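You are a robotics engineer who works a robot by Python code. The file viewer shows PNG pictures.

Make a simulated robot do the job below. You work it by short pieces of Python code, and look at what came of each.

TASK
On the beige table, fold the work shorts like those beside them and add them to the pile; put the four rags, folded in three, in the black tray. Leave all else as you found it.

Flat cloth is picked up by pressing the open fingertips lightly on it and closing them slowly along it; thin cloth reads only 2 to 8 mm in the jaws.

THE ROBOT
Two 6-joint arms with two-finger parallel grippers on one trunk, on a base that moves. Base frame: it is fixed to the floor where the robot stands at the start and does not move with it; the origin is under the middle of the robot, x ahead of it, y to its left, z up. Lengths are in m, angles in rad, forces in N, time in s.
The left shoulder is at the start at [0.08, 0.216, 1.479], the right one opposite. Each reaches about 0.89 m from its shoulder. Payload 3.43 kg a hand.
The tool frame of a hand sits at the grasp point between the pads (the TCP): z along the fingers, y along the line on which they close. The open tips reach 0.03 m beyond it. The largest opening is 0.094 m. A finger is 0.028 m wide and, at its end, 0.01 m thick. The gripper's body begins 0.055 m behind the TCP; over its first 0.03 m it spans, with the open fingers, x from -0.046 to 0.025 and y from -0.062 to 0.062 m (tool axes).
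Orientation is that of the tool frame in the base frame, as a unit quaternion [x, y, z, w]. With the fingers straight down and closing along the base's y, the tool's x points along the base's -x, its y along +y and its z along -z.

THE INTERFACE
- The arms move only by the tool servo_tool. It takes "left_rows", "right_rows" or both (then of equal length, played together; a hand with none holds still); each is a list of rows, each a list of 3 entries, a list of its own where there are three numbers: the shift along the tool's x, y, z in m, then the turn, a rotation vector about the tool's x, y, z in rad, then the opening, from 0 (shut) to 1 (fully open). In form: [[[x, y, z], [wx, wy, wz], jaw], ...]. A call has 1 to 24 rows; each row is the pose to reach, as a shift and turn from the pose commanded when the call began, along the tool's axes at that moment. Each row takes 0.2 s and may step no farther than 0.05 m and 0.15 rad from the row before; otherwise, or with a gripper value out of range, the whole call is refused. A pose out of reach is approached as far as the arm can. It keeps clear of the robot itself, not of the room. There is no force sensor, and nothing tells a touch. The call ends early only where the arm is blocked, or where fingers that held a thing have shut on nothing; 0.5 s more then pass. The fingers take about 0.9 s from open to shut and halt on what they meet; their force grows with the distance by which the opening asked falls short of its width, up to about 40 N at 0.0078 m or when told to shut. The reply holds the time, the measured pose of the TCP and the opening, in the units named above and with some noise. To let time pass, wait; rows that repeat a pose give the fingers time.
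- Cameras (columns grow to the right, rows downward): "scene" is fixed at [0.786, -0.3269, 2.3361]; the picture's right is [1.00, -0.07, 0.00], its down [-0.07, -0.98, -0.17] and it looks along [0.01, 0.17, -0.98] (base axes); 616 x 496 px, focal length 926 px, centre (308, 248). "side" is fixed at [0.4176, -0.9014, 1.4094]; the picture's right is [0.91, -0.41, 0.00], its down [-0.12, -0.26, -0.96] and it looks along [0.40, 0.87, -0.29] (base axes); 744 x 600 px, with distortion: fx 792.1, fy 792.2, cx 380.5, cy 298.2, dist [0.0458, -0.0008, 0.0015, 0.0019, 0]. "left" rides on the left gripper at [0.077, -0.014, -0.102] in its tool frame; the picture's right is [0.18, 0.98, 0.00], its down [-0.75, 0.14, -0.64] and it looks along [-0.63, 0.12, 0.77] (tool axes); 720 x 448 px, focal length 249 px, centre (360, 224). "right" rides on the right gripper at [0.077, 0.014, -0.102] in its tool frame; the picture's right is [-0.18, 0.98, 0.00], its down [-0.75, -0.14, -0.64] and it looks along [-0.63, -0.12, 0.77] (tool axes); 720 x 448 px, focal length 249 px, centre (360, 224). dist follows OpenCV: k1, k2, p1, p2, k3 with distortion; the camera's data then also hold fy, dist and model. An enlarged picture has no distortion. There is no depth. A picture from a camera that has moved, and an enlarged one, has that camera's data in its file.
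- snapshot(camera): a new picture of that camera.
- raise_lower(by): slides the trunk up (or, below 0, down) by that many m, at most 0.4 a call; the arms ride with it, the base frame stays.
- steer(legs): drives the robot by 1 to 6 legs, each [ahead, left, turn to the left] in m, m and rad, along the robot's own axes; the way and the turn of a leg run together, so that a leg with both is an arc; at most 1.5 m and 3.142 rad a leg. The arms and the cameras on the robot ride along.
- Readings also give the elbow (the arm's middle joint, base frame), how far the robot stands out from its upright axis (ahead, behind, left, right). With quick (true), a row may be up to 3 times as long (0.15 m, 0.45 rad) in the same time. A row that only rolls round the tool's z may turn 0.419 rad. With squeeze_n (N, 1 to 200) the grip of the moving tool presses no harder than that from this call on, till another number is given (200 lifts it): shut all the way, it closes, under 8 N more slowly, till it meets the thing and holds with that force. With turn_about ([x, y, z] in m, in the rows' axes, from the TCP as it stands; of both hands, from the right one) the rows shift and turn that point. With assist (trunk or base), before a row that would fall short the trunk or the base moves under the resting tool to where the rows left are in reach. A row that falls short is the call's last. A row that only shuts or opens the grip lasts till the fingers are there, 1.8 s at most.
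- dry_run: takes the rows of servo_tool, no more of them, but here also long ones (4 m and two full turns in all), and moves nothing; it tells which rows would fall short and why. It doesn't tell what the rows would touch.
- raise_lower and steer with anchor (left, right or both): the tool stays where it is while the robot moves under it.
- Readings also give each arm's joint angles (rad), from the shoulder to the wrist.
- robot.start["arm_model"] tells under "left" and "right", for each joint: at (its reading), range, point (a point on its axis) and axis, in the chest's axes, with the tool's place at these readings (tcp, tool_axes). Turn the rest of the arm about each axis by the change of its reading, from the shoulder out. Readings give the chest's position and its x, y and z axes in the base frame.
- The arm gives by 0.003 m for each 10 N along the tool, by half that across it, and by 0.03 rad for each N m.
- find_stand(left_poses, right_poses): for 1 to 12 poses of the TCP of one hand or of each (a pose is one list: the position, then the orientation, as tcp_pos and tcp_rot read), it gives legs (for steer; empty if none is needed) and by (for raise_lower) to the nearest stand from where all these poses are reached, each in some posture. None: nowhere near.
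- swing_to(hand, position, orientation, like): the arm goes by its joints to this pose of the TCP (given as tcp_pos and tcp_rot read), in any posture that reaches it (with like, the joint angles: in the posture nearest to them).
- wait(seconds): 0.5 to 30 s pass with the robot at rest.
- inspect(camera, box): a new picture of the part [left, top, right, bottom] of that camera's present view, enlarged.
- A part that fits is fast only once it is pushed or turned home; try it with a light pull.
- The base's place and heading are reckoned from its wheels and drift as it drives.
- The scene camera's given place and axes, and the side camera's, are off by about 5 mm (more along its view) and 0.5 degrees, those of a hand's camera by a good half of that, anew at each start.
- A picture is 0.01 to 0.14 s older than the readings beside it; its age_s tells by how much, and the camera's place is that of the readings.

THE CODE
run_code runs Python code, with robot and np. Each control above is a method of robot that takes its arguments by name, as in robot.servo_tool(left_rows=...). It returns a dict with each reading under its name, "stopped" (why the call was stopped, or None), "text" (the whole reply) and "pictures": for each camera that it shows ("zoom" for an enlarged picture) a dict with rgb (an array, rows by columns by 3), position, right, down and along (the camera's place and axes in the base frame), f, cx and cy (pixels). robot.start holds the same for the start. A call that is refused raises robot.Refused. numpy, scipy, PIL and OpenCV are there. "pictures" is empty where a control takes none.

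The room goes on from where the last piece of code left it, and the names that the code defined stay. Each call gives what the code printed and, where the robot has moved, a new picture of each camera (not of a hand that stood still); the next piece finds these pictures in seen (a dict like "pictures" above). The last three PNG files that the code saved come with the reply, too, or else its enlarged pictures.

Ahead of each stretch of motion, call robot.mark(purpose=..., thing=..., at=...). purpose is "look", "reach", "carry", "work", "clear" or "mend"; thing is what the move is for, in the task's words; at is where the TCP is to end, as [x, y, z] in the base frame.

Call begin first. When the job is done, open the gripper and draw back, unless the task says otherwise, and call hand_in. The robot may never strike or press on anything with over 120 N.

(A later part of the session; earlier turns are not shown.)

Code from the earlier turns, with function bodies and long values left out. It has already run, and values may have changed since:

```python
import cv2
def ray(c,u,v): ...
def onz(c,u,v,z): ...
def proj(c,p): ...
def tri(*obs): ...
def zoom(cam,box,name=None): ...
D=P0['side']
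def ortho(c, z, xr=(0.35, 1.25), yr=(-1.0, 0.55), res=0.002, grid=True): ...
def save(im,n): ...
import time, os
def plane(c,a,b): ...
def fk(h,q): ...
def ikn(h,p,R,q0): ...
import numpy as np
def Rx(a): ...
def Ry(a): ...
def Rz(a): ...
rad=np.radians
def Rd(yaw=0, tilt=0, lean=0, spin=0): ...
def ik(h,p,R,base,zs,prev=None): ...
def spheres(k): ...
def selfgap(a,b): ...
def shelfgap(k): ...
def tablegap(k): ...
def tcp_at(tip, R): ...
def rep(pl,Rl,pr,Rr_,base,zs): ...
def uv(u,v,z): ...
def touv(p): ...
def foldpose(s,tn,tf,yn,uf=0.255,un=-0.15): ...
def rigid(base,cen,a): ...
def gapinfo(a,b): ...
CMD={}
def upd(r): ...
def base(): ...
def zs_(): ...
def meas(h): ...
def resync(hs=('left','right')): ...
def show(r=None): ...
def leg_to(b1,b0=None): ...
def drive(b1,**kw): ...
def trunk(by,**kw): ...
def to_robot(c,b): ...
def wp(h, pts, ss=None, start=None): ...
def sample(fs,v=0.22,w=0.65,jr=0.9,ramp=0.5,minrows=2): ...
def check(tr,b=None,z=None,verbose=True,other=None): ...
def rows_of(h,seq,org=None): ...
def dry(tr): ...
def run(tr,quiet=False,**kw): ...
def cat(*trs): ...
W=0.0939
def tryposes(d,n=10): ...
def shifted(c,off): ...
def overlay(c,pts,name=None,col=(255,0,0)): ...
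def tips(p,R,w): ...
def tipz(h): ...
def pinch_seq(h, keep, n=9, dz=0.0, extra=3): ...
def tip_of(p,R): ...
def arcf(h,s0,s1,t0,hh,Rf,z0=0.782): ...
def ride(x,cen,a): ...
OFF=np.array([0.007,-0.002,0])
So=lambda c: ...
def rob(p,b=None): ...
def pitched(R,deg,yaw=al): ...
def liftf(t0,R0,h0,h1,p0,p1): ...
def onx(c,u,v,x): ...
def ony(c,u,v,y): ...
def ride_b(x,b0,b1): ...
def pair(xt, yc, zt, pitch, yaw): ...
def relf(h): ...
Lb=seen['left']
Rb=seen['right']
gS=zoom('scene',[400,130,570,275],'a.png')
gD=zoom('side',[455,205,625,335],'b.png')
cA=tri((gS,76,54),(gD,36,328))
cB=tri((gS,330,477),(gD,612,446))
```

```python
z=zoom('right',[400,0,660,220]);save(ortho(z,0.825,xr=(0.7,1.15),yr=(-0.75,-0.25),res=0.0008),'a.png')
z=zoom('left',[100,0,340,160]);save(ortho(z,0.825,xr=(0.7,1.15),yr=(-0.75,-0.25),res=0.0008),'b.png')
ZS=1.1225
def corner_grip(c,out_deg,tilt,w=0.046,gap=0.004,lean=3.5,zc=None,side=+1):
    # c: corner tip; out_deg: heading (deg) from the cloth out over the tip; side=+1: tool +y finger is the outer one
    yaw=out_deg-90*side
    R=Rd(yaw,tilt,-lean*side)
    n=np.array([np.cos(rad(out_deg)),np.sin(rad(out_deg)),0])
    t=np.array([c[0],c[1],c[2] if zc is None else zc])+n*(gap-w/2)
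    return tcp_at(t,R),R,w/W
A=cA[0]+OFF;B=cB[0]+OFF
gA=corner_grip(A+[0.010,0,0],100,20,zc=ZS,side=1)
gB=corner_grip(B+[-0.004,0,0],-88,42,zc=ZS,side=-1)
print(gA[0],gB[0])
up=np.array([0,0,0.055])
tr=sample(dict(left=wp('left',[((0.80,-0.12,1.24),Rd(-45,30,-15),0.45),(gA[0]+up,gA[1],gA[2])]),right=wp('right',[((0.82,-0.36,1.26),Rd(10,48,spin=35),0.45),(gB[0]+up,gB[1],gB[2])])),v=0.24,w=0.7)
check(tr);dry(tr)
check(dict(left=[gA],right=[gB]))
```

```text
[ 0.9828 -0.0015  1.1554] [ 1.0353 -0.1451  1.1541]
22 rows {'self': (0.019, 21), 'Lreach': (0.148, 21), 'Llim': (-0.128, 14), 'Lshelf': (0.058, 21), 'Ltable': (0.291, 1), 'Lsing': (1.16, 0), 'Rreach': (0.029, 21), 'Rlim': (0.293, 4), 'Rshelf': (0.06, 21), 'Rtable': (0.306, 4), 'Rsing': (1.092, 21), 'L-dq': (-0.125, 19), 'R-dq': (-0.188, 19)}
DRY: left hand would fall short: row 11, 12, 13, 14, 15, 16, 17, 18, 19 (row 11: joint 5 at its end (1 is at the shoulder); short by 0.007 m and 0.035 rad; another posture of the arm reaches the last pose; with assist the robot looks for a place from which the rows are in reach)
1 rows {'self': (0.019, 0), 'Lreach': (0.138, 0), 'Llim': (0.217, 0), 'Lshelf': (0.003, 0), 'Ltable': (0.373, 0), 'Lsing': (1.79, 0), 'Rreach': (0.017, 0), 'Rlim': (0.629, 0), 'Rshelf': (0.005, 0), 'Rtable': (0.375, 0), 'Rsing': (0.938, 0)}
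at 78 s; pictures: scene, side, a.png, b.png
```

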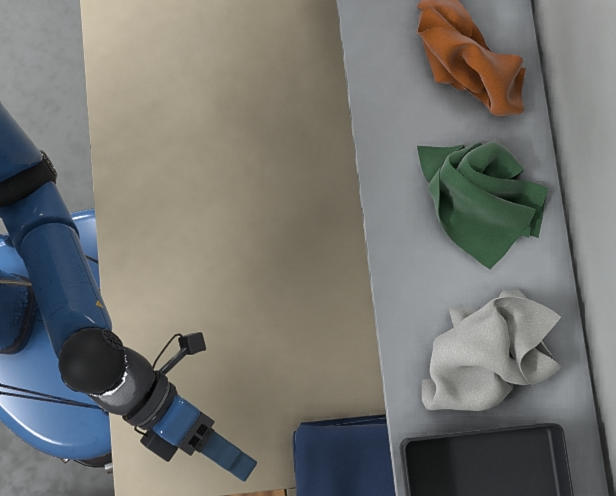

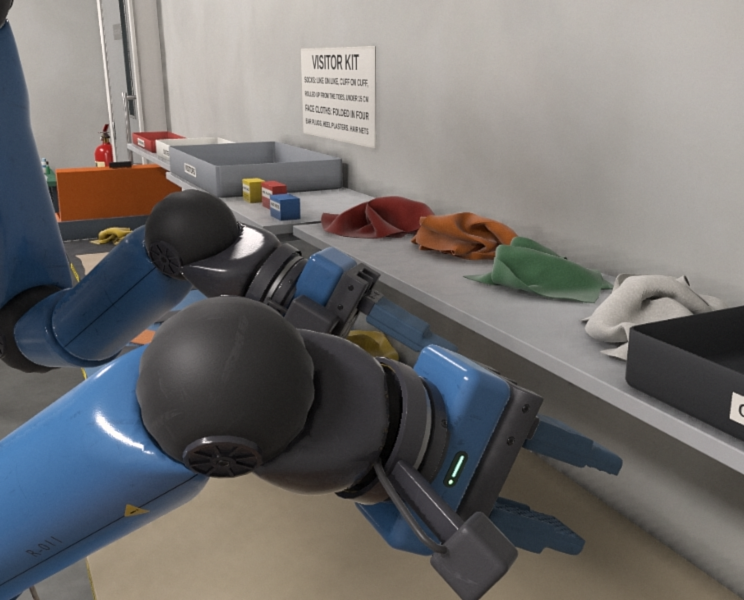

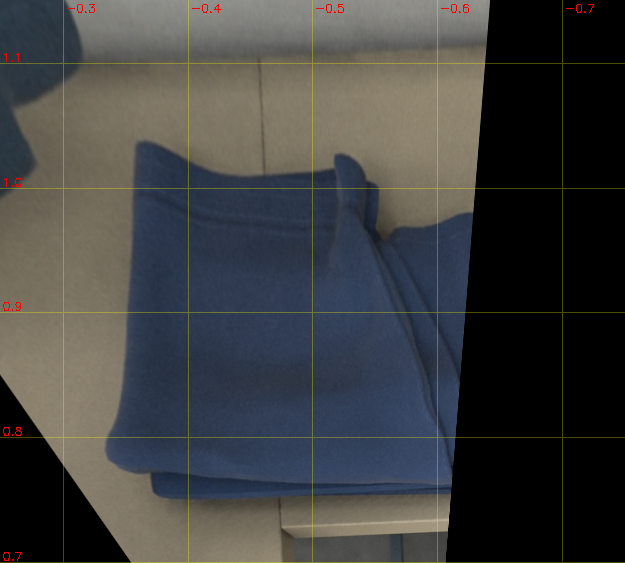

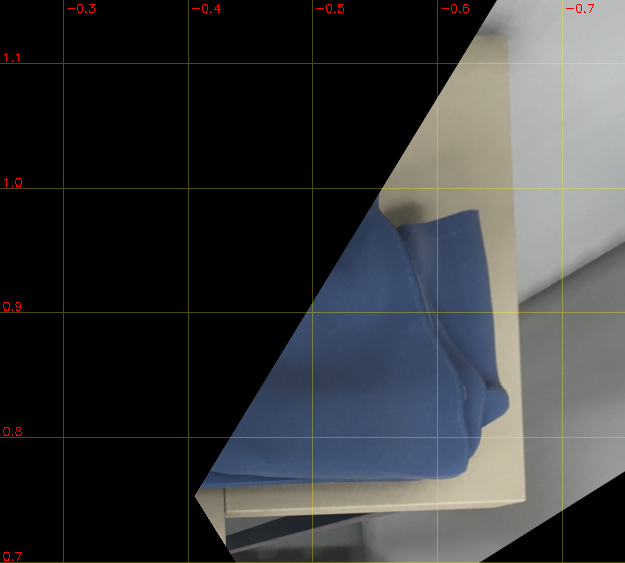

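```python
gA=corner_grip(A+[0.010,0,0],92,27,zc=ZS,side=1)
up=np.array([0,0,0.05])
tr=sample(dict(left=wp('left',[((0.83,-0.13,1.225),Rd(-18,46,spin=-35),0.45),(gA[0]+up,gA[1],gA[2])]),right=wp('right',[((0.83,-0.37,1.255),Rd(8,50,spin=38),0.45),(gB[0]+up,gB[1],gB[2])])),v=0.24,w=0.7)
check(tr)
if 'every row' in dry(tr)['text']: run(tr)
```

```text
18 rows {'self': (0.025, 17), 'Lreach': (0.175, 17), 'Llim': (0.175, 15), 'Lshelf': (0.054, 17), 'Ltable': (0.288, 3), 'Lsing': (1.146, 0), 'Rreach': (0.028, 17), 'Rlim': (0.322, 3), 'Rshelf': (0.055, 17), 'Rtable': (0.306, 3), 'Rsing': (1.08, 17), 'L-dq': (-0.102, 15), 'R-dq': (-0.223, 2)}
DRY: every row is in reach
t 82.6 base [ 0.2561 -0.1005 -0.262 ] zs 1.480 | L [ 0.9775 -0.0025  1.207 ] err(mm) [ 1.1 -0.3  1.5] 0.3deg w 0.0462 | R [ 1.0335 -0.1442  1.2063] err(mm) [-1.8  0.9  2.2] 0.2deg w 0.0456
at 83 s; pictures: scene, right, left, side
```

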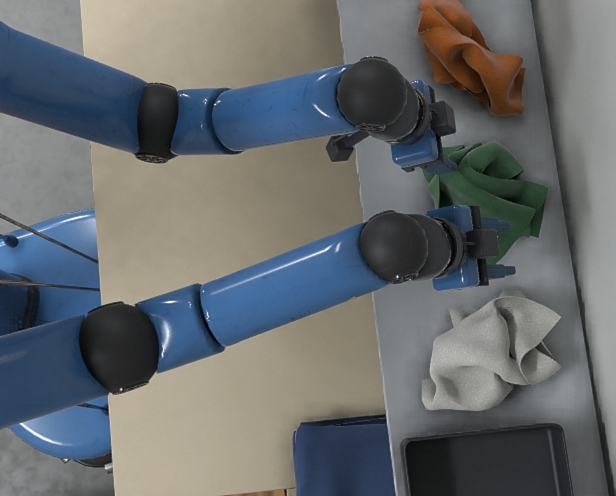

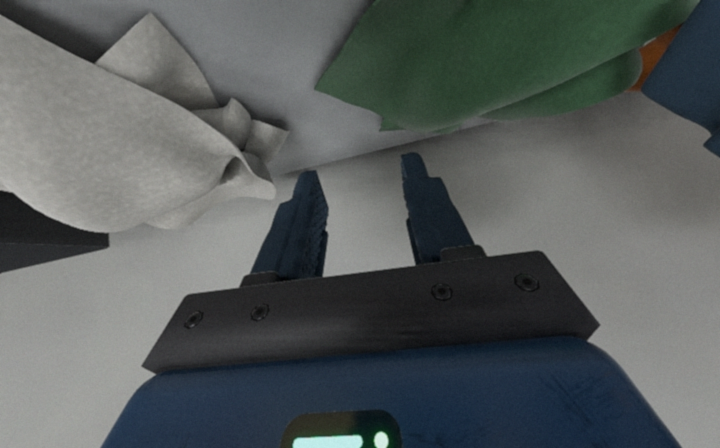

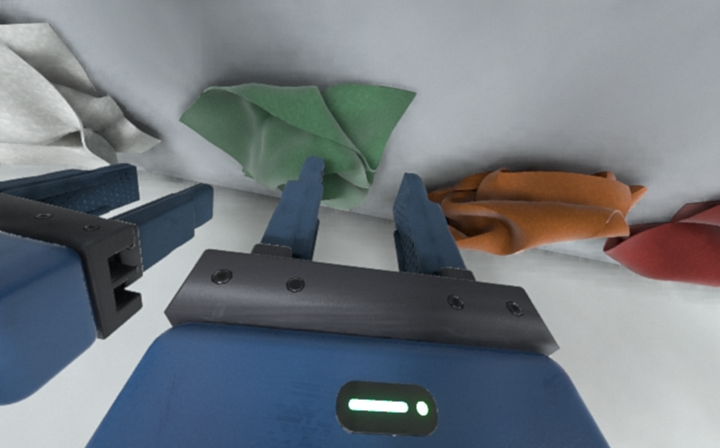

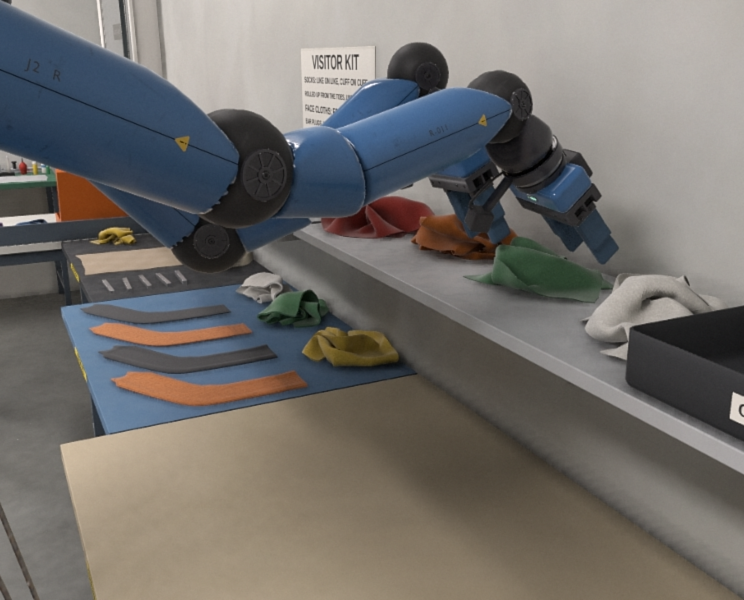

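```python
Lc=seen['left'];Rc=seen['right']
zA=zoom('left',[160,60,440,235],'a.png');oL=zoom('left',[420,130,720,320],'b.png');wR=zoom('right',[0,0,380,240],'c.png');wL=zoom('left',[0,0,200,180])
print('A',tri((Lc,416,93),(So(gS),76,54)),onz(Lc,416,93,1.1225),A)
print('B',tri((Rc,315,90),(So(gS),330,477)),tri((Rc,315,90),(Lc,180,120)),onz(Rc,315,90,1.1225),B)
```

```text
A (array([0.9671, 0.0172, 1.1205]), [0.0019, 0.0019]) [0.9661 0.0187 1.1225] [0.967  0.0148 1.1215]
B (array([ 1.0507, -0.1597,  1.1166]), [0.0012, 0.0012]) (array([ 1.0528, -0.1587,  1.117 ]), [0.0012, 0.0012]) [ 1.0439 -0.1575  1.1225] [ 1.0495 -0.1618  1.1217]
at 83 s; pictures: a.png, b.png, c.png
```

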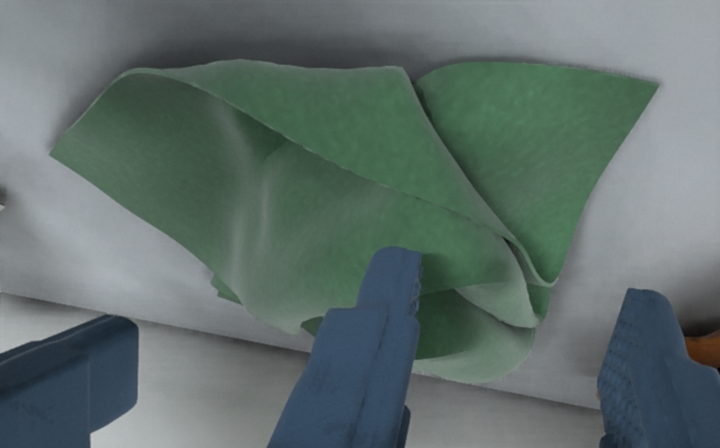

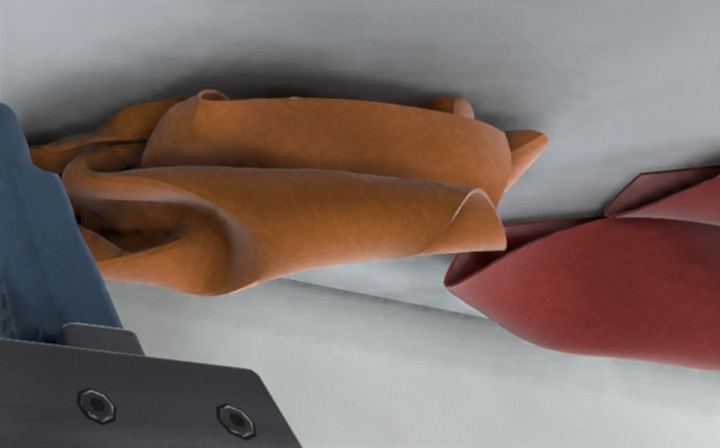

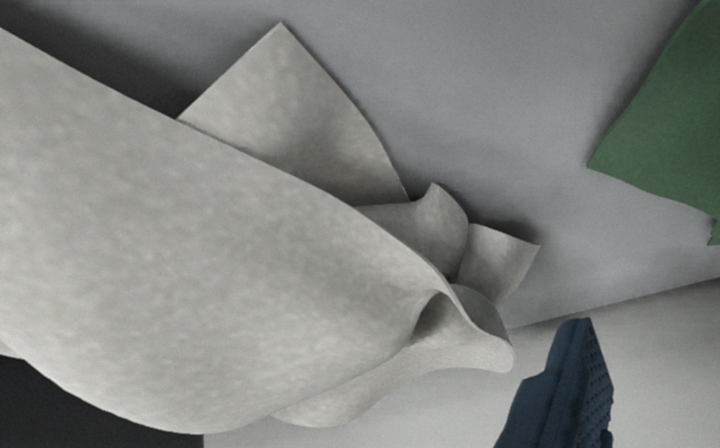

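```python
gA=corner_grip((0.967+0.011,0.0175,0),92,27,zc=1.1185,side=1)
gB=corner_grip((1.050-0.005,-0.159,0),-88,42,zc=1.1175,side=-1)
tr=sample(dict(left=wp('left',[gA]),right=wp('right',[gB])),v=0.08,ramp=0.4);check(tr)
run(tr);print(tipz('left'),tipz('right'))
za=zoom('left',[260,100,480,240],'a.png');zb=zoom('right',[260,100,480,240],'b.png')
```

```text
6 rows {'self': (0.024, 3), 'Lreach': (0.162, 5), 'Llim': (0.195, 0), 'Lshelf': (0.0, 5), 'Ltable': (0.352, 5), 'Lsing': (1.689, 5), 'Rreach': (0.015, 5), 'Rlim': (0.608, 5), 'Rshelf': (-0.0, 5), 'Rtable': (0.37, 5), 'Rsing': (0.92, 5), 'L-dq': (-0.03, 3), 'R-dq': (-0.037, 3)}
t 84.2 base [ 0.2561 -0.1005 -0.262 ] zs 1.480 | L [0.978  0.0001 1.1552] err(mm) [ 0.6 -0.4  3.7] 0.2deg w 0.0462 | R [ 1.0324 -0.141   1.1533] err(mm) [-2.3  1.3  4.2] 0.4deg w 0.0456
1.122176403703915 1.1217473005448735
at 84 s; pictures: scene, right, left, side, a.png, b.png
```

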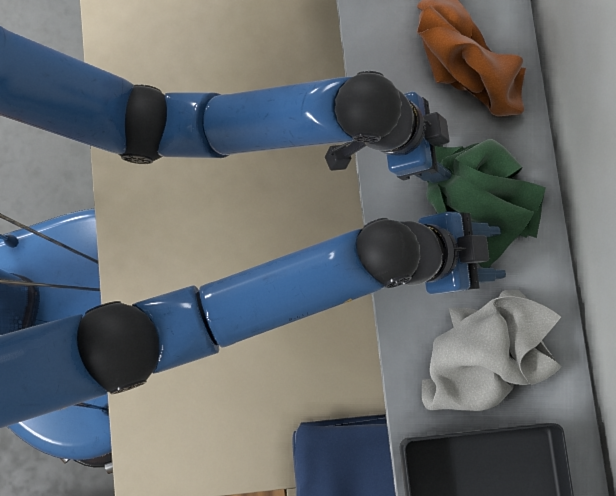

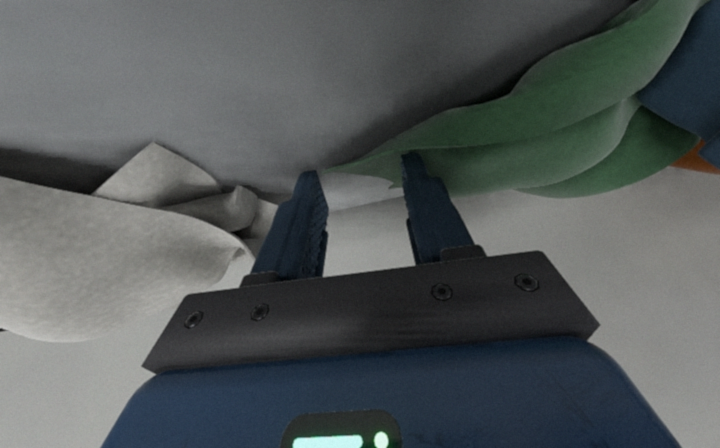

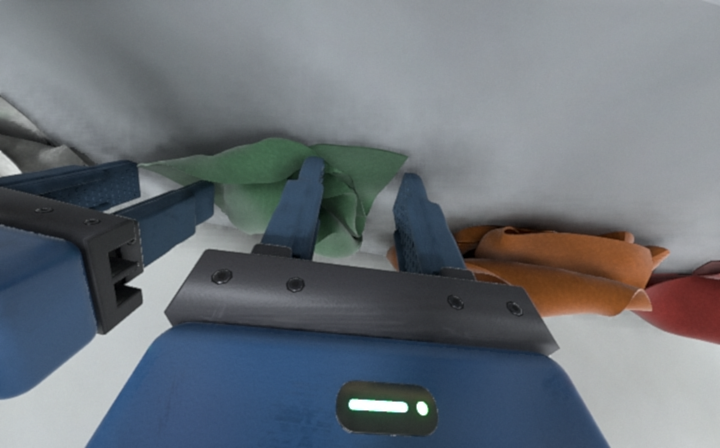

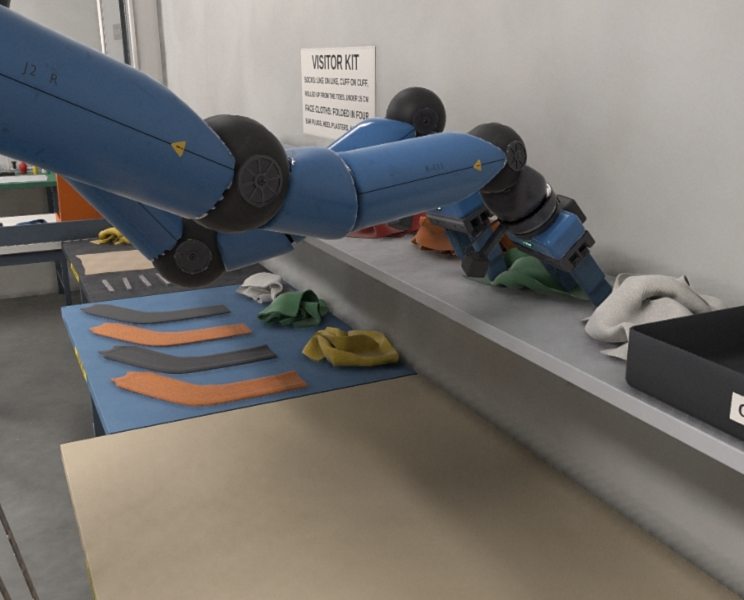

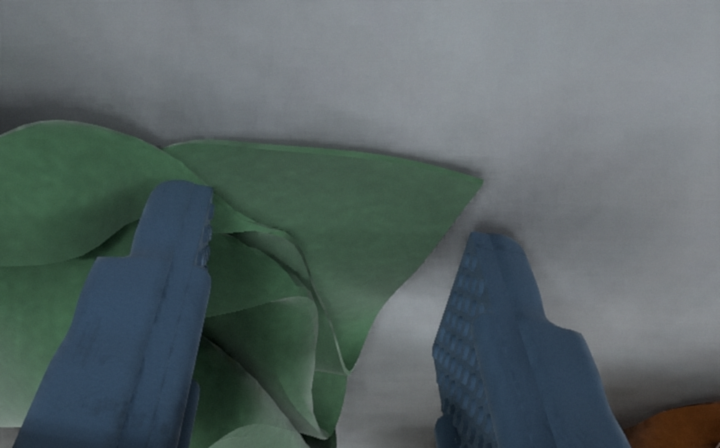

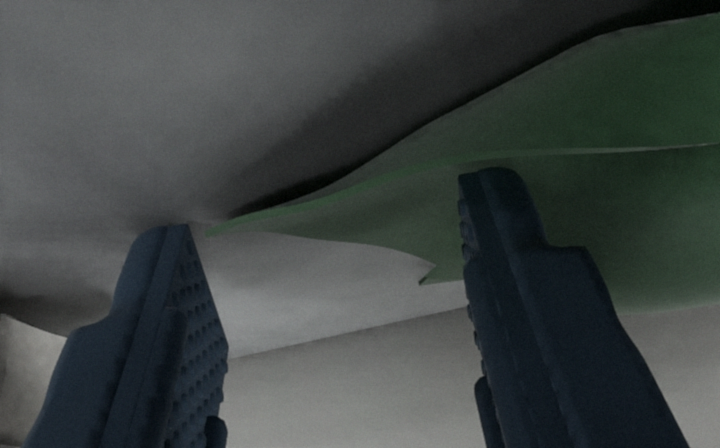

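```python
gA=corner_grip((0.967+0.003,0.0175,0),112,22,w=0.032,gap=0.003,lean=4,zc=1.1185,side=1)
p0=CMD['left'][0]
tr=sample(dict(left=wp('left',[(p0+[-0.003,0.003,0.018],None,0.42),(gA[0]+[-0.002,0.003,0.014],gA[1],gA[2]),gA])),v=0.06,ramp=0.3);check(tr)
robot.mark(purpose='mend',thing='green rag',at=[float(a) for a in gA[0]])
if 'every row' in dry(tr)['text']: run(tr)
print(tipz('left'),tipz('right'))
za=zoom('left',[260,100,480,240],'a.png')
```

```text
7 rows {'self': (0.023, 6), 'Lreach': (0.146, 6), 'Llim': (0.191, 4), 'Lshelf': (-0.0, 6), 'Ltable': (0.353, 0), 'Lsing': (1.705, 0), 'L-dq': (-0.11, 4)}
DRY: every row is in reach
t 86.2 base [ 0.2561 -0.1005 -0.262 ] zs 1.480 | L [0.9764 0.0084 1.1554] err(mm) [0.8 0.2 3.9] 0.2deg w 0.0303 | R [ 1.0324 -0.141   1.1532] err(mm) [-2.3  1.3  4.1] 0.5deg w 0.0456
1.122414733816521 1.1216655800379716
at 86 s; pictures: scene, left, side, a.png
```

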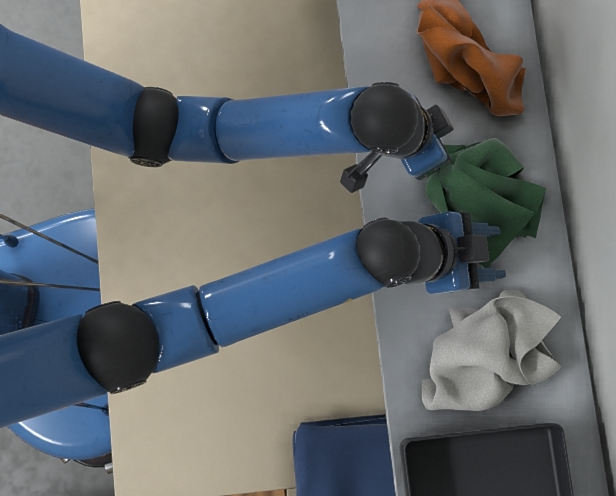

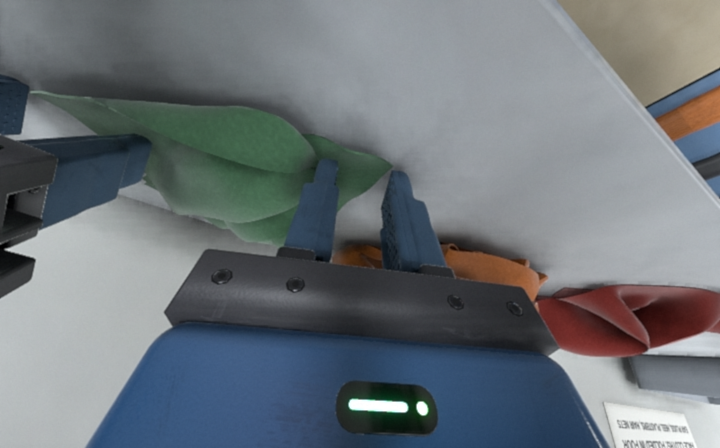

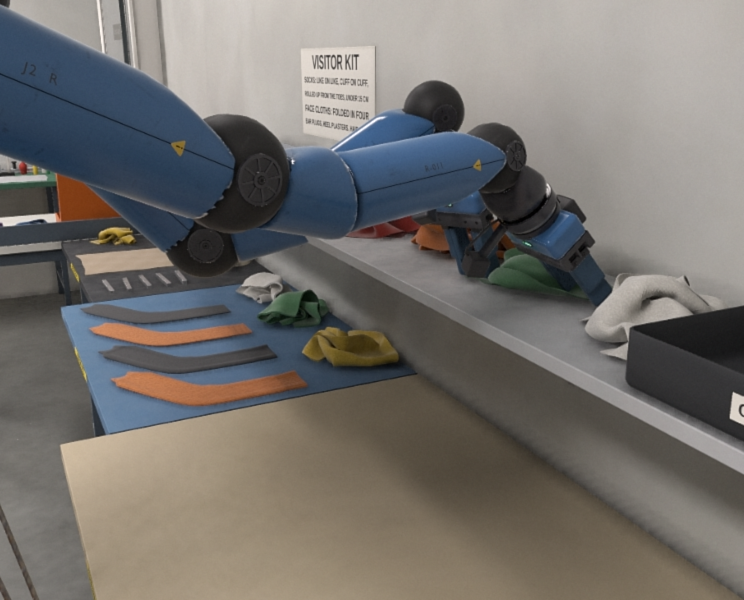

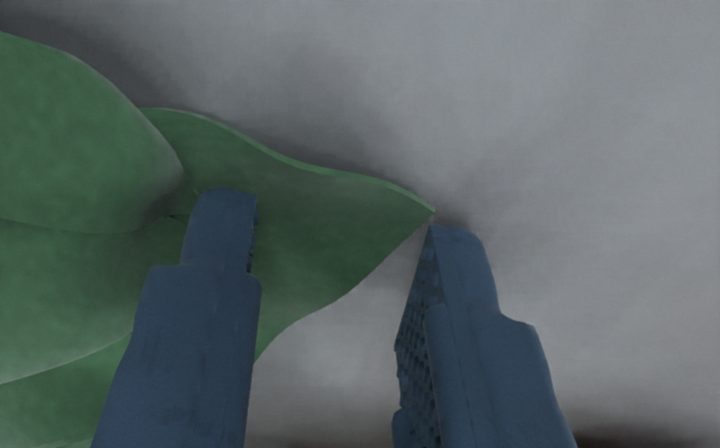

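```python
def pinch2(h,keep,n=7,extra=2,dz=0.0):
    p,R,j=CMD[h];out=[];d=R[:,1].copy();d[2]=0;d/=np.linalg.norm(d)
    for i in range(1,n+extra+1):
        s=min(1,i/n)
        out.append((p+np.array([0,0,dz])*s+d*keep*(j*W-0.003)/2*s+[0,0,0.0002*max(0,i-n)],R,j*(1-s)))
    return out
robot.mark(purpose='reach',thing='green rag',at=[float(a) for a in CMD['left'][0]])
run(dict(left=pinch2('left',-1),right=pinch2('right',+1)))
za=zoom('left',[260,100,480,240],'a.png');zb=zoom('right',[260,100,480,240],'b.png')
```

```text
t 88.3 base [ 0.2561 -0.1005 -0.262 ] zs 1.480 | L [ 0.9813 -0.0056  1.1552] err(mm) [ 0.2 -0.4  3.3] 0.3deg w 0.0018 | R [ 1.0314 -0.1187  1.1526] err(mm) [-2.6  2.1  3.1] 0.2deg w 0.0063
at 88 s; pictures: scene, right, left, side, a.png, b.png
```

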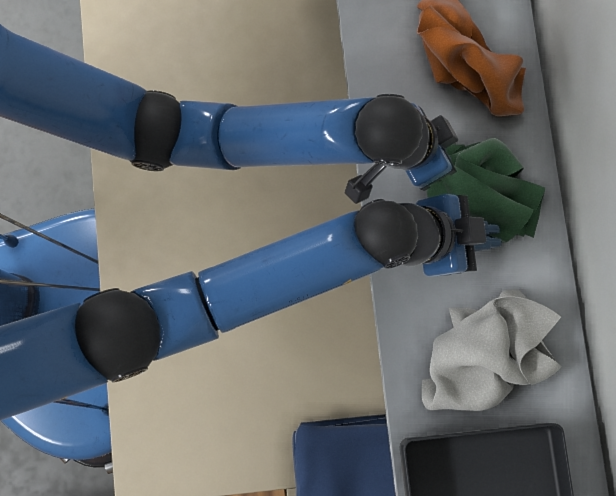

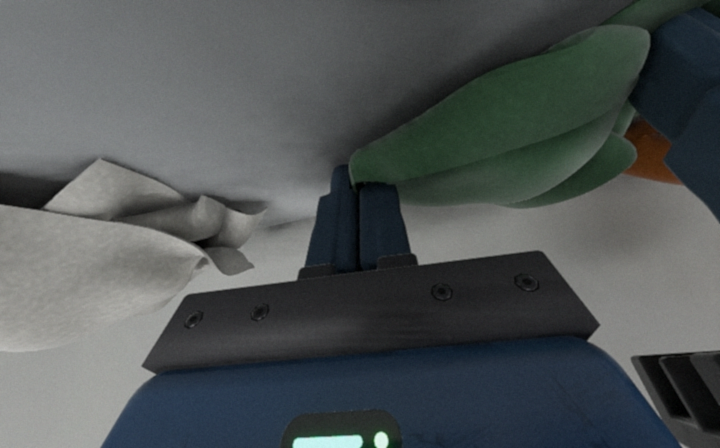

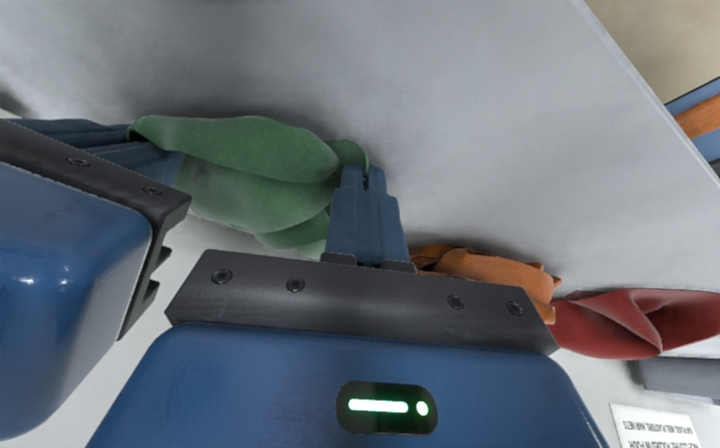

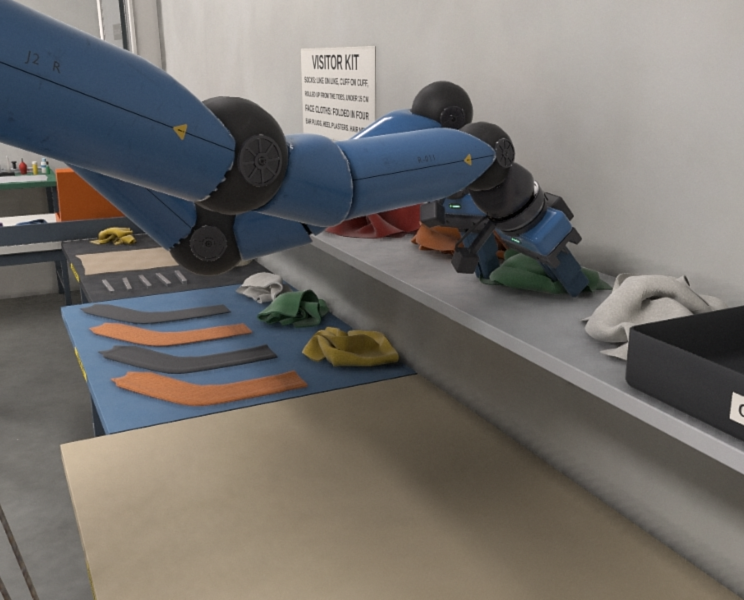

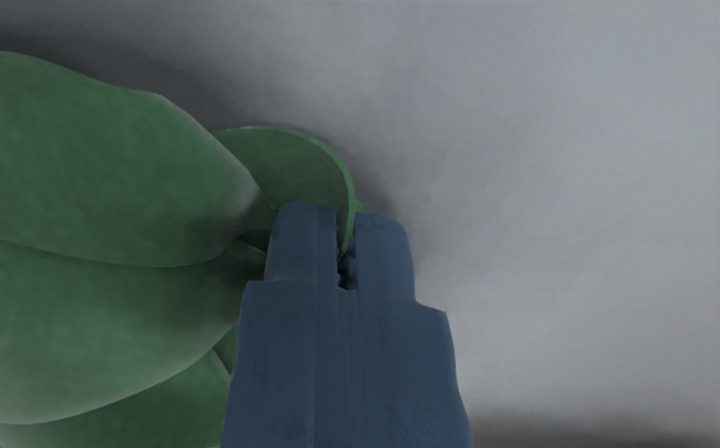

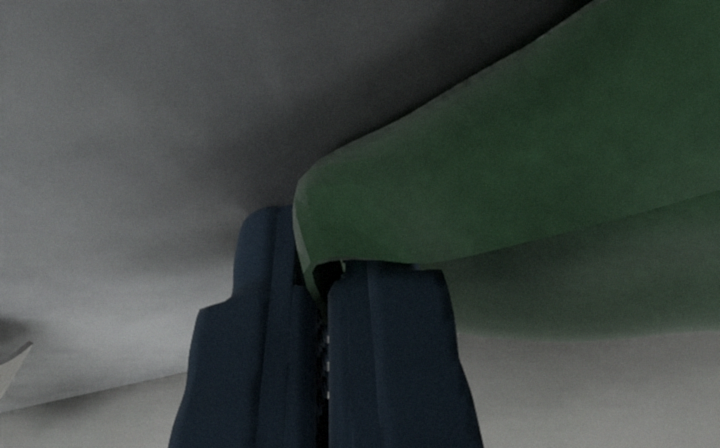

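```python
def Rh(pitch,tau=0,spin=-90,yaw=0):
    # jaws close across a sheet that hangs along y; pitch: fingers forward; tau: fingers toward -y
    return Rz(rad(yaw))@Ry(-rad(pitch))@Rx(-rad(tau))@Rd(spin)
def at_tip(t,R,j=0.0): return (np.array(t,float)-0.03*R[:,2],R,j)
robot.mark(purpose='carry',thing='green rag',at=[0.97,-0.05,1.46])
pl_,pr_=CMD['left'][0],CMD['right'][0]
tr=sample(dict(left=wp('left',[(pl_+[0,0.012,0.06],Rd(10,32),0),at_tip((0.985,0.02,1.30),Rd(-5,45,spin=-35)),at_tip((0.985,0.0,1.44),Rh(58,15))],ss=[0.2,0.58,1]),
               right=wp('right',[(pr_+[-0.005,-0.012,0.06],Rd(2,44),0),at_tip((1.0,-0.16,1.30),Rd(0,52,spin=-40)),at_tip((0.99,-0.20,1.44),Rh(58,0))],ss=[0.2,0.58,1])),v=0.18)
check(tr)
if 'every row' in dry(tr)['text']: run(tr)
```

```text
19 rows {'self': (-0.01, 0), 'Lreach': (0.145, 0), 'Llim': (0.138, 18), 'Lshelf': (0.008, 0), 'Ltable': (0.365, 4), 'Lsing': (1.772, 0), 'Rreach': (0.013, 0), 'Rlim': (0.437, 18), 'Rshelf': (0.009, 0), 'Rtable': (0.378, 0), 'Rsing': (0.919, 0), 'L-dq': (-0.131, 4), 'R-dq': (-0.116, 2)}
DRY: every row is in reach
t 92.5 base [ 0.2561 -0.1005 -0.262 ] zs 1.480 | L [0.9623 0.0076 1.4563] err(mm) [ 1.9 -0.2  0.9] 0.3deg w 0.0018 | R [ 0.9631 -0.1991  1.4577] err(mm) [-1.5  0.9  1.8] 0.4deg w 0.0063
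at 93 s; pictures: scene, right, left, side
```

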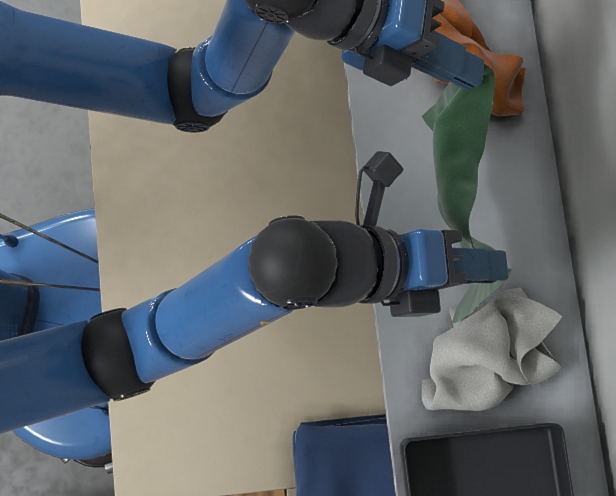

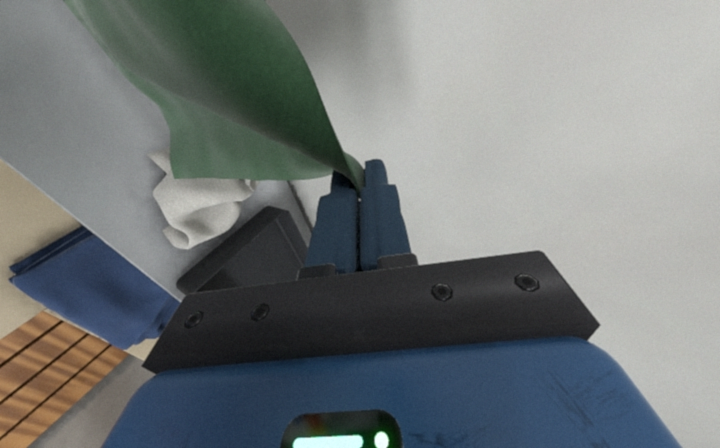

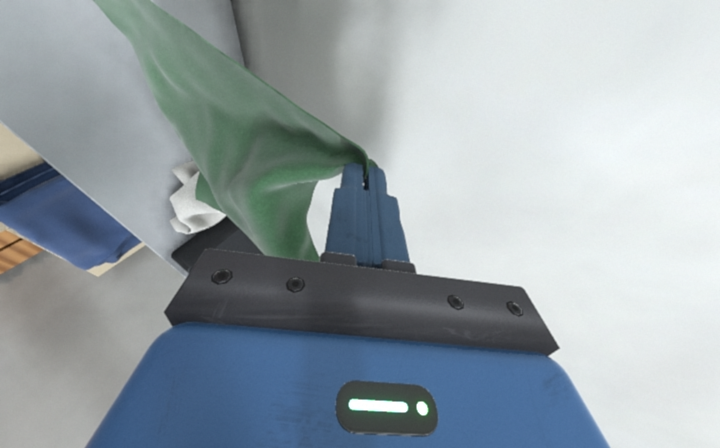

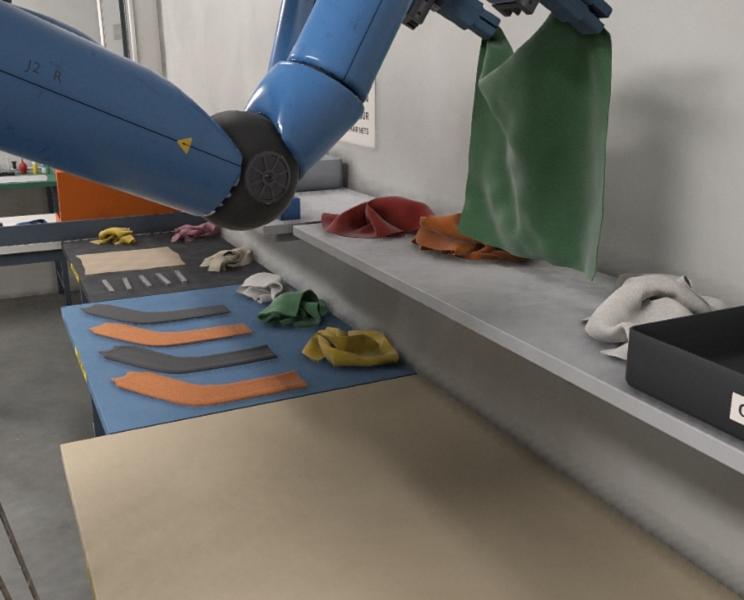

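```python
Sd=seen['scene'];Dd=seen['side'];Rd_=seen['right'];Ld=seen['left']
za=zoom('side',[410,0,650,290],'a.png');zb=zoom('scene',[400,50,540,340],'b.png')
print('lower right',tri((So(Dd),593,280),(So(Sd),452,321),(Rd_,173,177)))
print('lower left',tri((So(Dd),459,230),(So(Sd),422,116)))
print('sag',tri((So(Dd),478,82),(So(Sd),440,215)))
print(meas('left')[0]+0.03*meas('left')[1][:,2],meas('right')[0]+0.03*meas('right')[1][:,2])
```

```text
lower right (array([ 0.9819, -0.23  ,  1.1742]), [0.0048, 0.0004, 0.0048])
lower left (array([0.9693, 0.0364, 1.1822]), [0.0015, 0.0015])
sag (array([ 0.9248, -0.1238,  1.385 ]), [0.0246, 0.0246])
[ 0.9868 -0.0002  1.4409] [ 0.9885 -0.199   1.4418]
at 96 s; pictures: a.png, b.png
```

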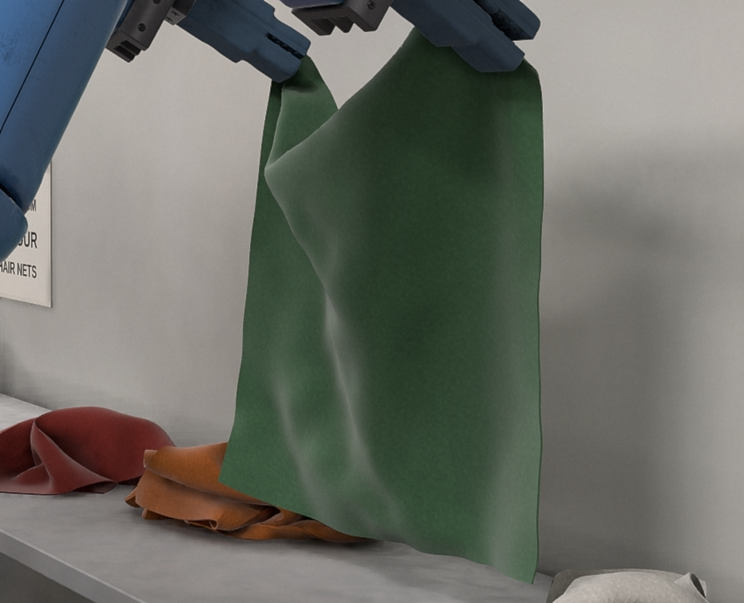

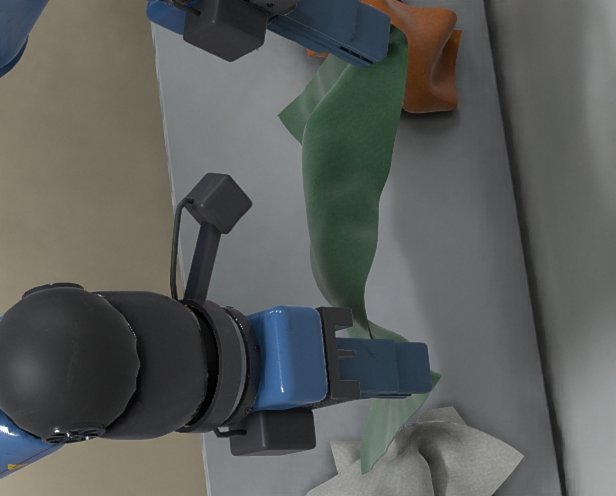

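```python
from scipy.optimize import minimize
def simz(path,Lg=0.016,ell=0.263,N=44,grip=lambda s:rad(45)):
    # chain from the free edge (pinned at the origin, lying toward -x) to the hand; returns shapes
    ds=ell/N;th=None;out=[]
    for k,(hx,hz) in enumerate(path):
        if th is None:
            th=np.full(N,np.pi/2);th[:3]=[2.6,2.2,1.9]
        g=np.pi/2+grip(k/len(path))
        def E(th):
            c,s=np.cos(th),np.sin(th);x=np.cumsum(c)*ds;z=np.cumsum(s)*ds
            d=np.diff(np.r_[th,g]);pen=np.minimum(z,0);K=3e3;Kh=3e3
            e=0.5*Lg**3*np.sum(d*d)/ds+ds*z.sum()+0.5*K*ds*np.sum(pen**2)+0.5*Kh*0.05*((x[-1]-hx)**2+(z[-1]-hz)**2)
            gz=ds+K*ds*pen;gz[-1]+=Kh*0.05*(z[-1]-hz);gx=Kh*0.05*(x[-1]-hx)
            G=np.cumsum(gz[::-1])[::-1]*ds*c-gx*ds*s+Lg**3/ds*(np.r_[0,d[:-1]]-d)
            return e*1e4,G*1e4
        th=minimize(E,th,jac=True,method='L-BFGS-B',options=dict(maxiter=1500,ftol=1e-13,gtol=1e-7)).x
        x=np.r_[0,np.cumsum(np.cos(th))*ds];z=np.r_[0,np.cumsum(np.sin(th))*ds]
        out.append((x,z,3e3*0.05*(hx-x[-1])))
    return out
def poly(pts,step=0.004):
    pts=np.array(pts,float);d=np.r_[0,np.cumsum(np.linalg.norm(np.diff(pts,axis=0),axis=1))];s=np.linspace(0,d[-1],int(d[-1]/step))
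    return np.c_[np.interp(s,d,pts[:,0]),np.interp(s,d,pts[:,1])]
def draw(outs,name):
    im=np.full((640,420*len(outs),3),255,np.uint8)
    for j,o in enumerate(outs):
        for i in list(range(0,len(o),8))+[len(o)-1]:
            x,z,_=o[i];P=np.c_[420*j+320+x*2000,600-z*2000].astype(np.int32);cv2.polylines(im,[P],False,(255,0,0) if i==len(o)-1 else (120,120,200),2 if i==len(o)-1 else 1)
    save(im,name)
def summ(o):
    x,z,_=o[-1];dx=np.sign(np.diff(x));i=np.where(dx[1:]!=dx[:-1])[0]+1
    return 'folds at material %s x %s end %.3f top %.3f maxH %.3f'%(np.round(i*0.263/44,3),np.round(x[i],3),x[-1],z.max(),max(abs(a[2]) for a in o))
pts=[(-0.015,0.256),(-0.098,0.172),(0.0,0.088),(-0.078,0.016)]
t0=time.time();outs=[simz(poly(pts),Lg) for Lg in (0.010,0.016,0.022)]
for o in outs: print(summ(o))
draw(outs,'a.png');print(time.time()-t0)
```

```text
folds at material [0.161 0.257] x [-0.161 -0.077] end -0.078 top 0.016 maxH 0.009
folds at material [0.161 0.257] x [-0.159 -0.077] end -0.078 top 0.016 maxH 0.015
folds at material [0.161 0.257] x [-0.156 -0.076] end -0.078 top 0.018 maxH 0.021
2.1264944076538086
at 96 s; pictures: a.png
```

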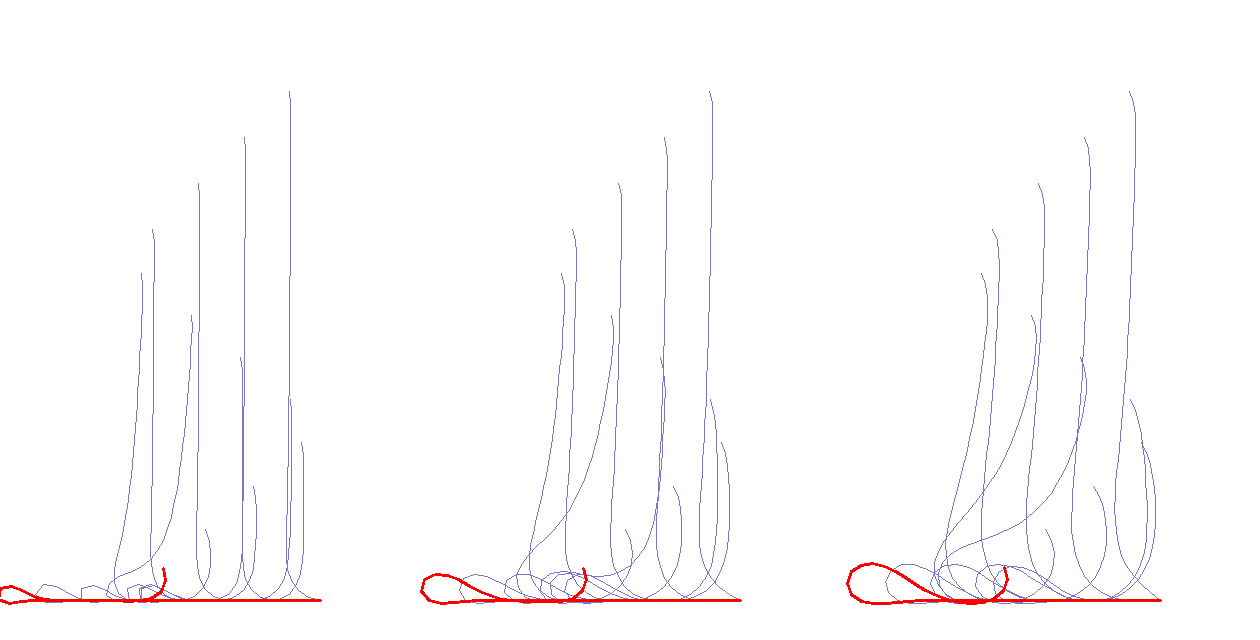

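```python
def simz(path,Lg=0.016,ell=0.263,N=44,grip=lambda s:rad(45),mu=0.8):
    ds=ell/N;th=None;out=[];xp=np.zeros(N);Nn=np.zeros(N);K=2e4;Kh=150
    for k,(hx,hz) in enumerate(path):
        if th is None:
            th=np.full(N,np.pi/2);th[:3]=[2.6,2.2,1.9]
        g=np.pi/2+grip(k/len(path))
        def E(th):
            c,s=np.cos(th),np.sin(th);x=np.cumsum(c)*ds;z=np.cumsum(s)*ds
            d=np.diff(np.r_[th,g]);pen=np.minimum(z,0);sl=np.sqrt((x-xp)**2+2e-4**2)
            e=0.5*Lg**3*np.sum(d*d)/ds+ds*z.sum()+0.5*K*ds*np.sum(pen**2)+0.5*Kh*((x[-1]-hx)**2+(z[-1]-hz)**2)+mu*np.sum(Nn*sl)
            gz=ds+K*ds*pen;gz[-1]+=Kh*(z[-1]-hz);gx=mu*Nn*(x-xp)/sl;gx[-1]+=Kh*(x[-1]-hx)
            G=np.cumsum(gz[::-1])[::-1]*ds*c-np.cumsum(gx[::-1])[::-1]*ds*s+Lg**3/ds*(np.r_[0,d[:-1]]-d)
            return e*1e4,G*1e4
        for it in range(2):
            th=minimize(E,th,jac=True,method='L-BFGS-B',options=dict(maxiter=800,ftol=1e-13,gtol=1e-7)).x
            x=np.cumsum(np.cos(th))*ds;z=np.cumsum(np.sin(th))*ds;Nn=0.5*Nn+0.5*K*ds*np.maximum(-z,0)
        xp=x.copy()
        out.append((np.r_[0,x],np.r_[0,z],Kh*(hx-x[-1])))
    return out
t0=time.time();outs=[simz(poly(pts,0.003),Lg) for Lg in (0.010,0.016,0.022)]
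for o in outs: print(summ(o))
draw(outs,'a.png');print(time.time()-t0)
```

```text
folds at material [0.096 0.185] x [-0.093 -0.009] end -0.078 top 0.016 maxH 0.017
folds at material [0.096 0.185] x [-0.089 -0.01 ] end -0.078 top 0.016 maxH 0.016
folds at material [0.09  0.179] x [-0.085 -0.007] end -0.078 top 0.019 maxH 0.021
5.110973119735718
at 96 s; pictures: a.png
```

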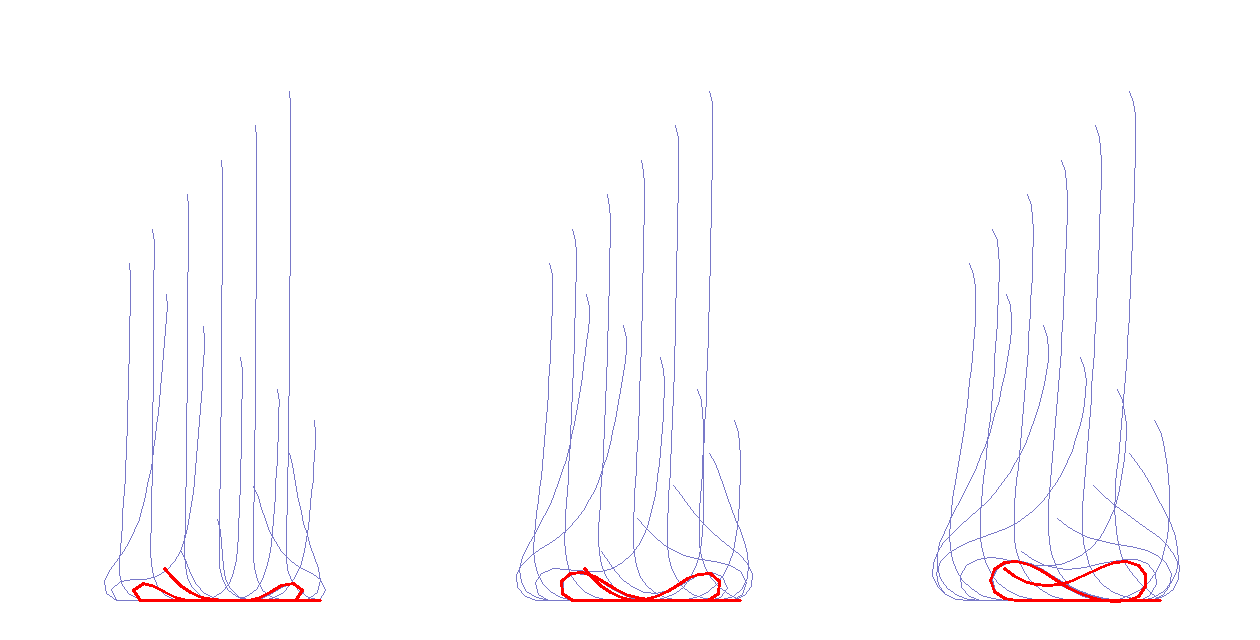

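```python
z1=zoom('side',[0,480,140,600],'a.png');z2=zoom('scene',[0,200,150,420],'b.png');z3=zoom('scene',[380,410,590,496],'c.png')
```

```text
at 96 s; pictures: a.png, b.png, c.png
```

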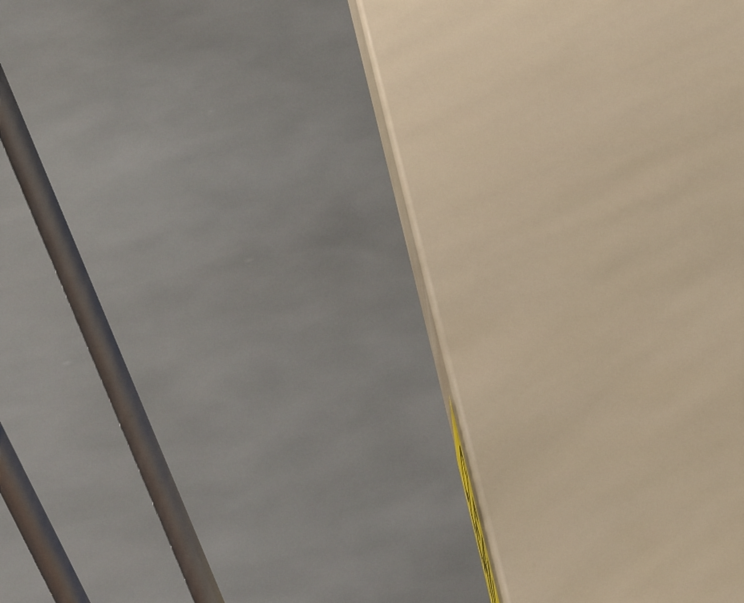

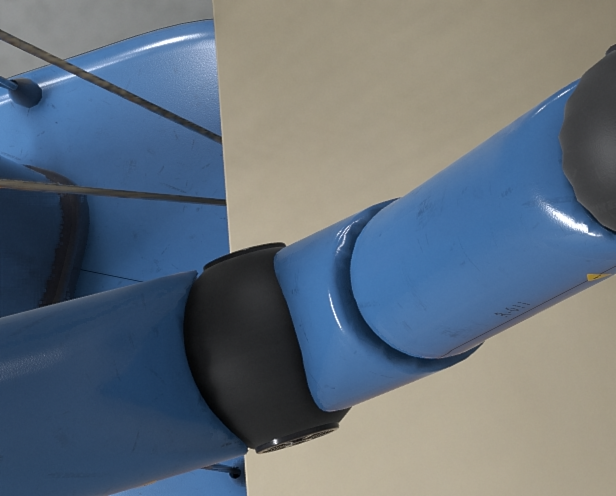

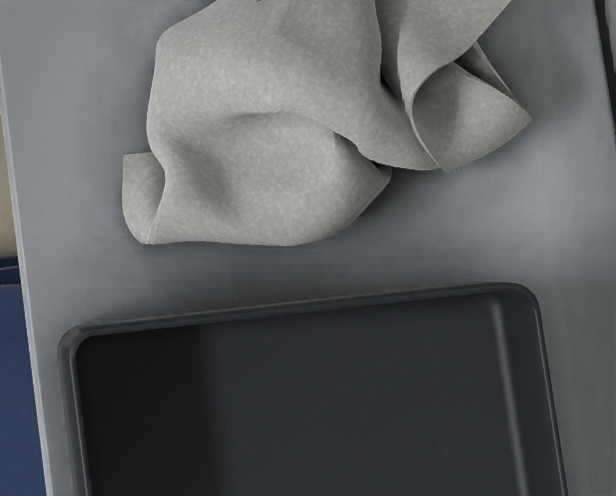

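```python
for a in (((0,33),(222,140)),((0,184),(225,202))):
    for b in (((0,100),(208,602)),((0,455),(72,602))):
        n1,k1=plane(z2,*a);n2,k2=plane(z1,*b)
        print([np.linalg.solve(np.array([n1,n2,[0,0,1]]),[k1,k2,z]) for z in (0.3,0.5,0.745,0.9)])
print('rim front outer',onz(z3,60,345,1.176),onz(z3,74,495,1.176),'inner',onz(z3,78,350,1.176),onz(z3,93,495,1.176))
print('rim rear',onz(z3,540,305,1.176),onz(z3,566,495,1.176),'floor rear',onz(z3,497,305,1.125),onz(z3,521,495,1.125))
print('left rim',onz(z3,100,322,1.176),onz(z3,500,283,1.176),'inner',onz(z3,100,336,1.176),onz(z3,480,295,1.176))
print('front bottom (side)',onx(D,627,383,0.903),onx(D,744,437,0.907))
```

```text
[array([ 0.4829, -0.0457,  0.3   ]), array([ 0.4425, -0.0332,  0.5   ]), array([ 0.393 , -0.0179,  0.745 ]), array([ 0.3617, -0.0082,  0.9   ])]
[array([ 0.4778, -0.0428,  0.3   ]), array([ 0.4276, -0.0247,  0.5   ]), array([ 0.3661, -0.0025,  0.745 ]), array([0.3272, 0.0115, 0.9   ])]
[array([ 0.4836, -0.0497,  0.3   ]), array([ 0.4483, -0.0669,  0.5   ]), array([ 0.405, -0.088,  0.745]), array([ 0.3777, -0.1013,  0.9   ])]
[array([ 0.4792, -0.049 ,  0.3   ]), array([ 0.4368, -0.0651,  0.5   ]), array([ 0.3849, -0.0849,  0.745 ]), array([ 0.352 , -0.0974,  0.9   ])]
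rim front outer [ 0.8962 -0.3751  1.176 ] [ 0.8965 -0.4361  1.176 ] inner [ 0.9035 -0.3776  1.176 ] [ 0.9044 -0.4366  1.176 ]
rim rear [ 1.0984 -0.3733  1.176 ] [ 1.0999 -0.4508  1.176 ] floor rear [ 1.0934 -0.374   1.125 ] [ 1.0942 -0.4549  1.125 ]
left rim [ 0.9138 -0.3669  1.176 ] [ 1.0828 -0.3631  1.176 ] inner [ 0.9132 -0.3726  1.176 ] [ 1.0738 -0.3674  1.176 ]
front bottom (side) [ 0.903  -0.3784  1.1241] [ 0.907  -0.5041  1.1271]
at 96 s; pictures: none, as the robot has not moved
```

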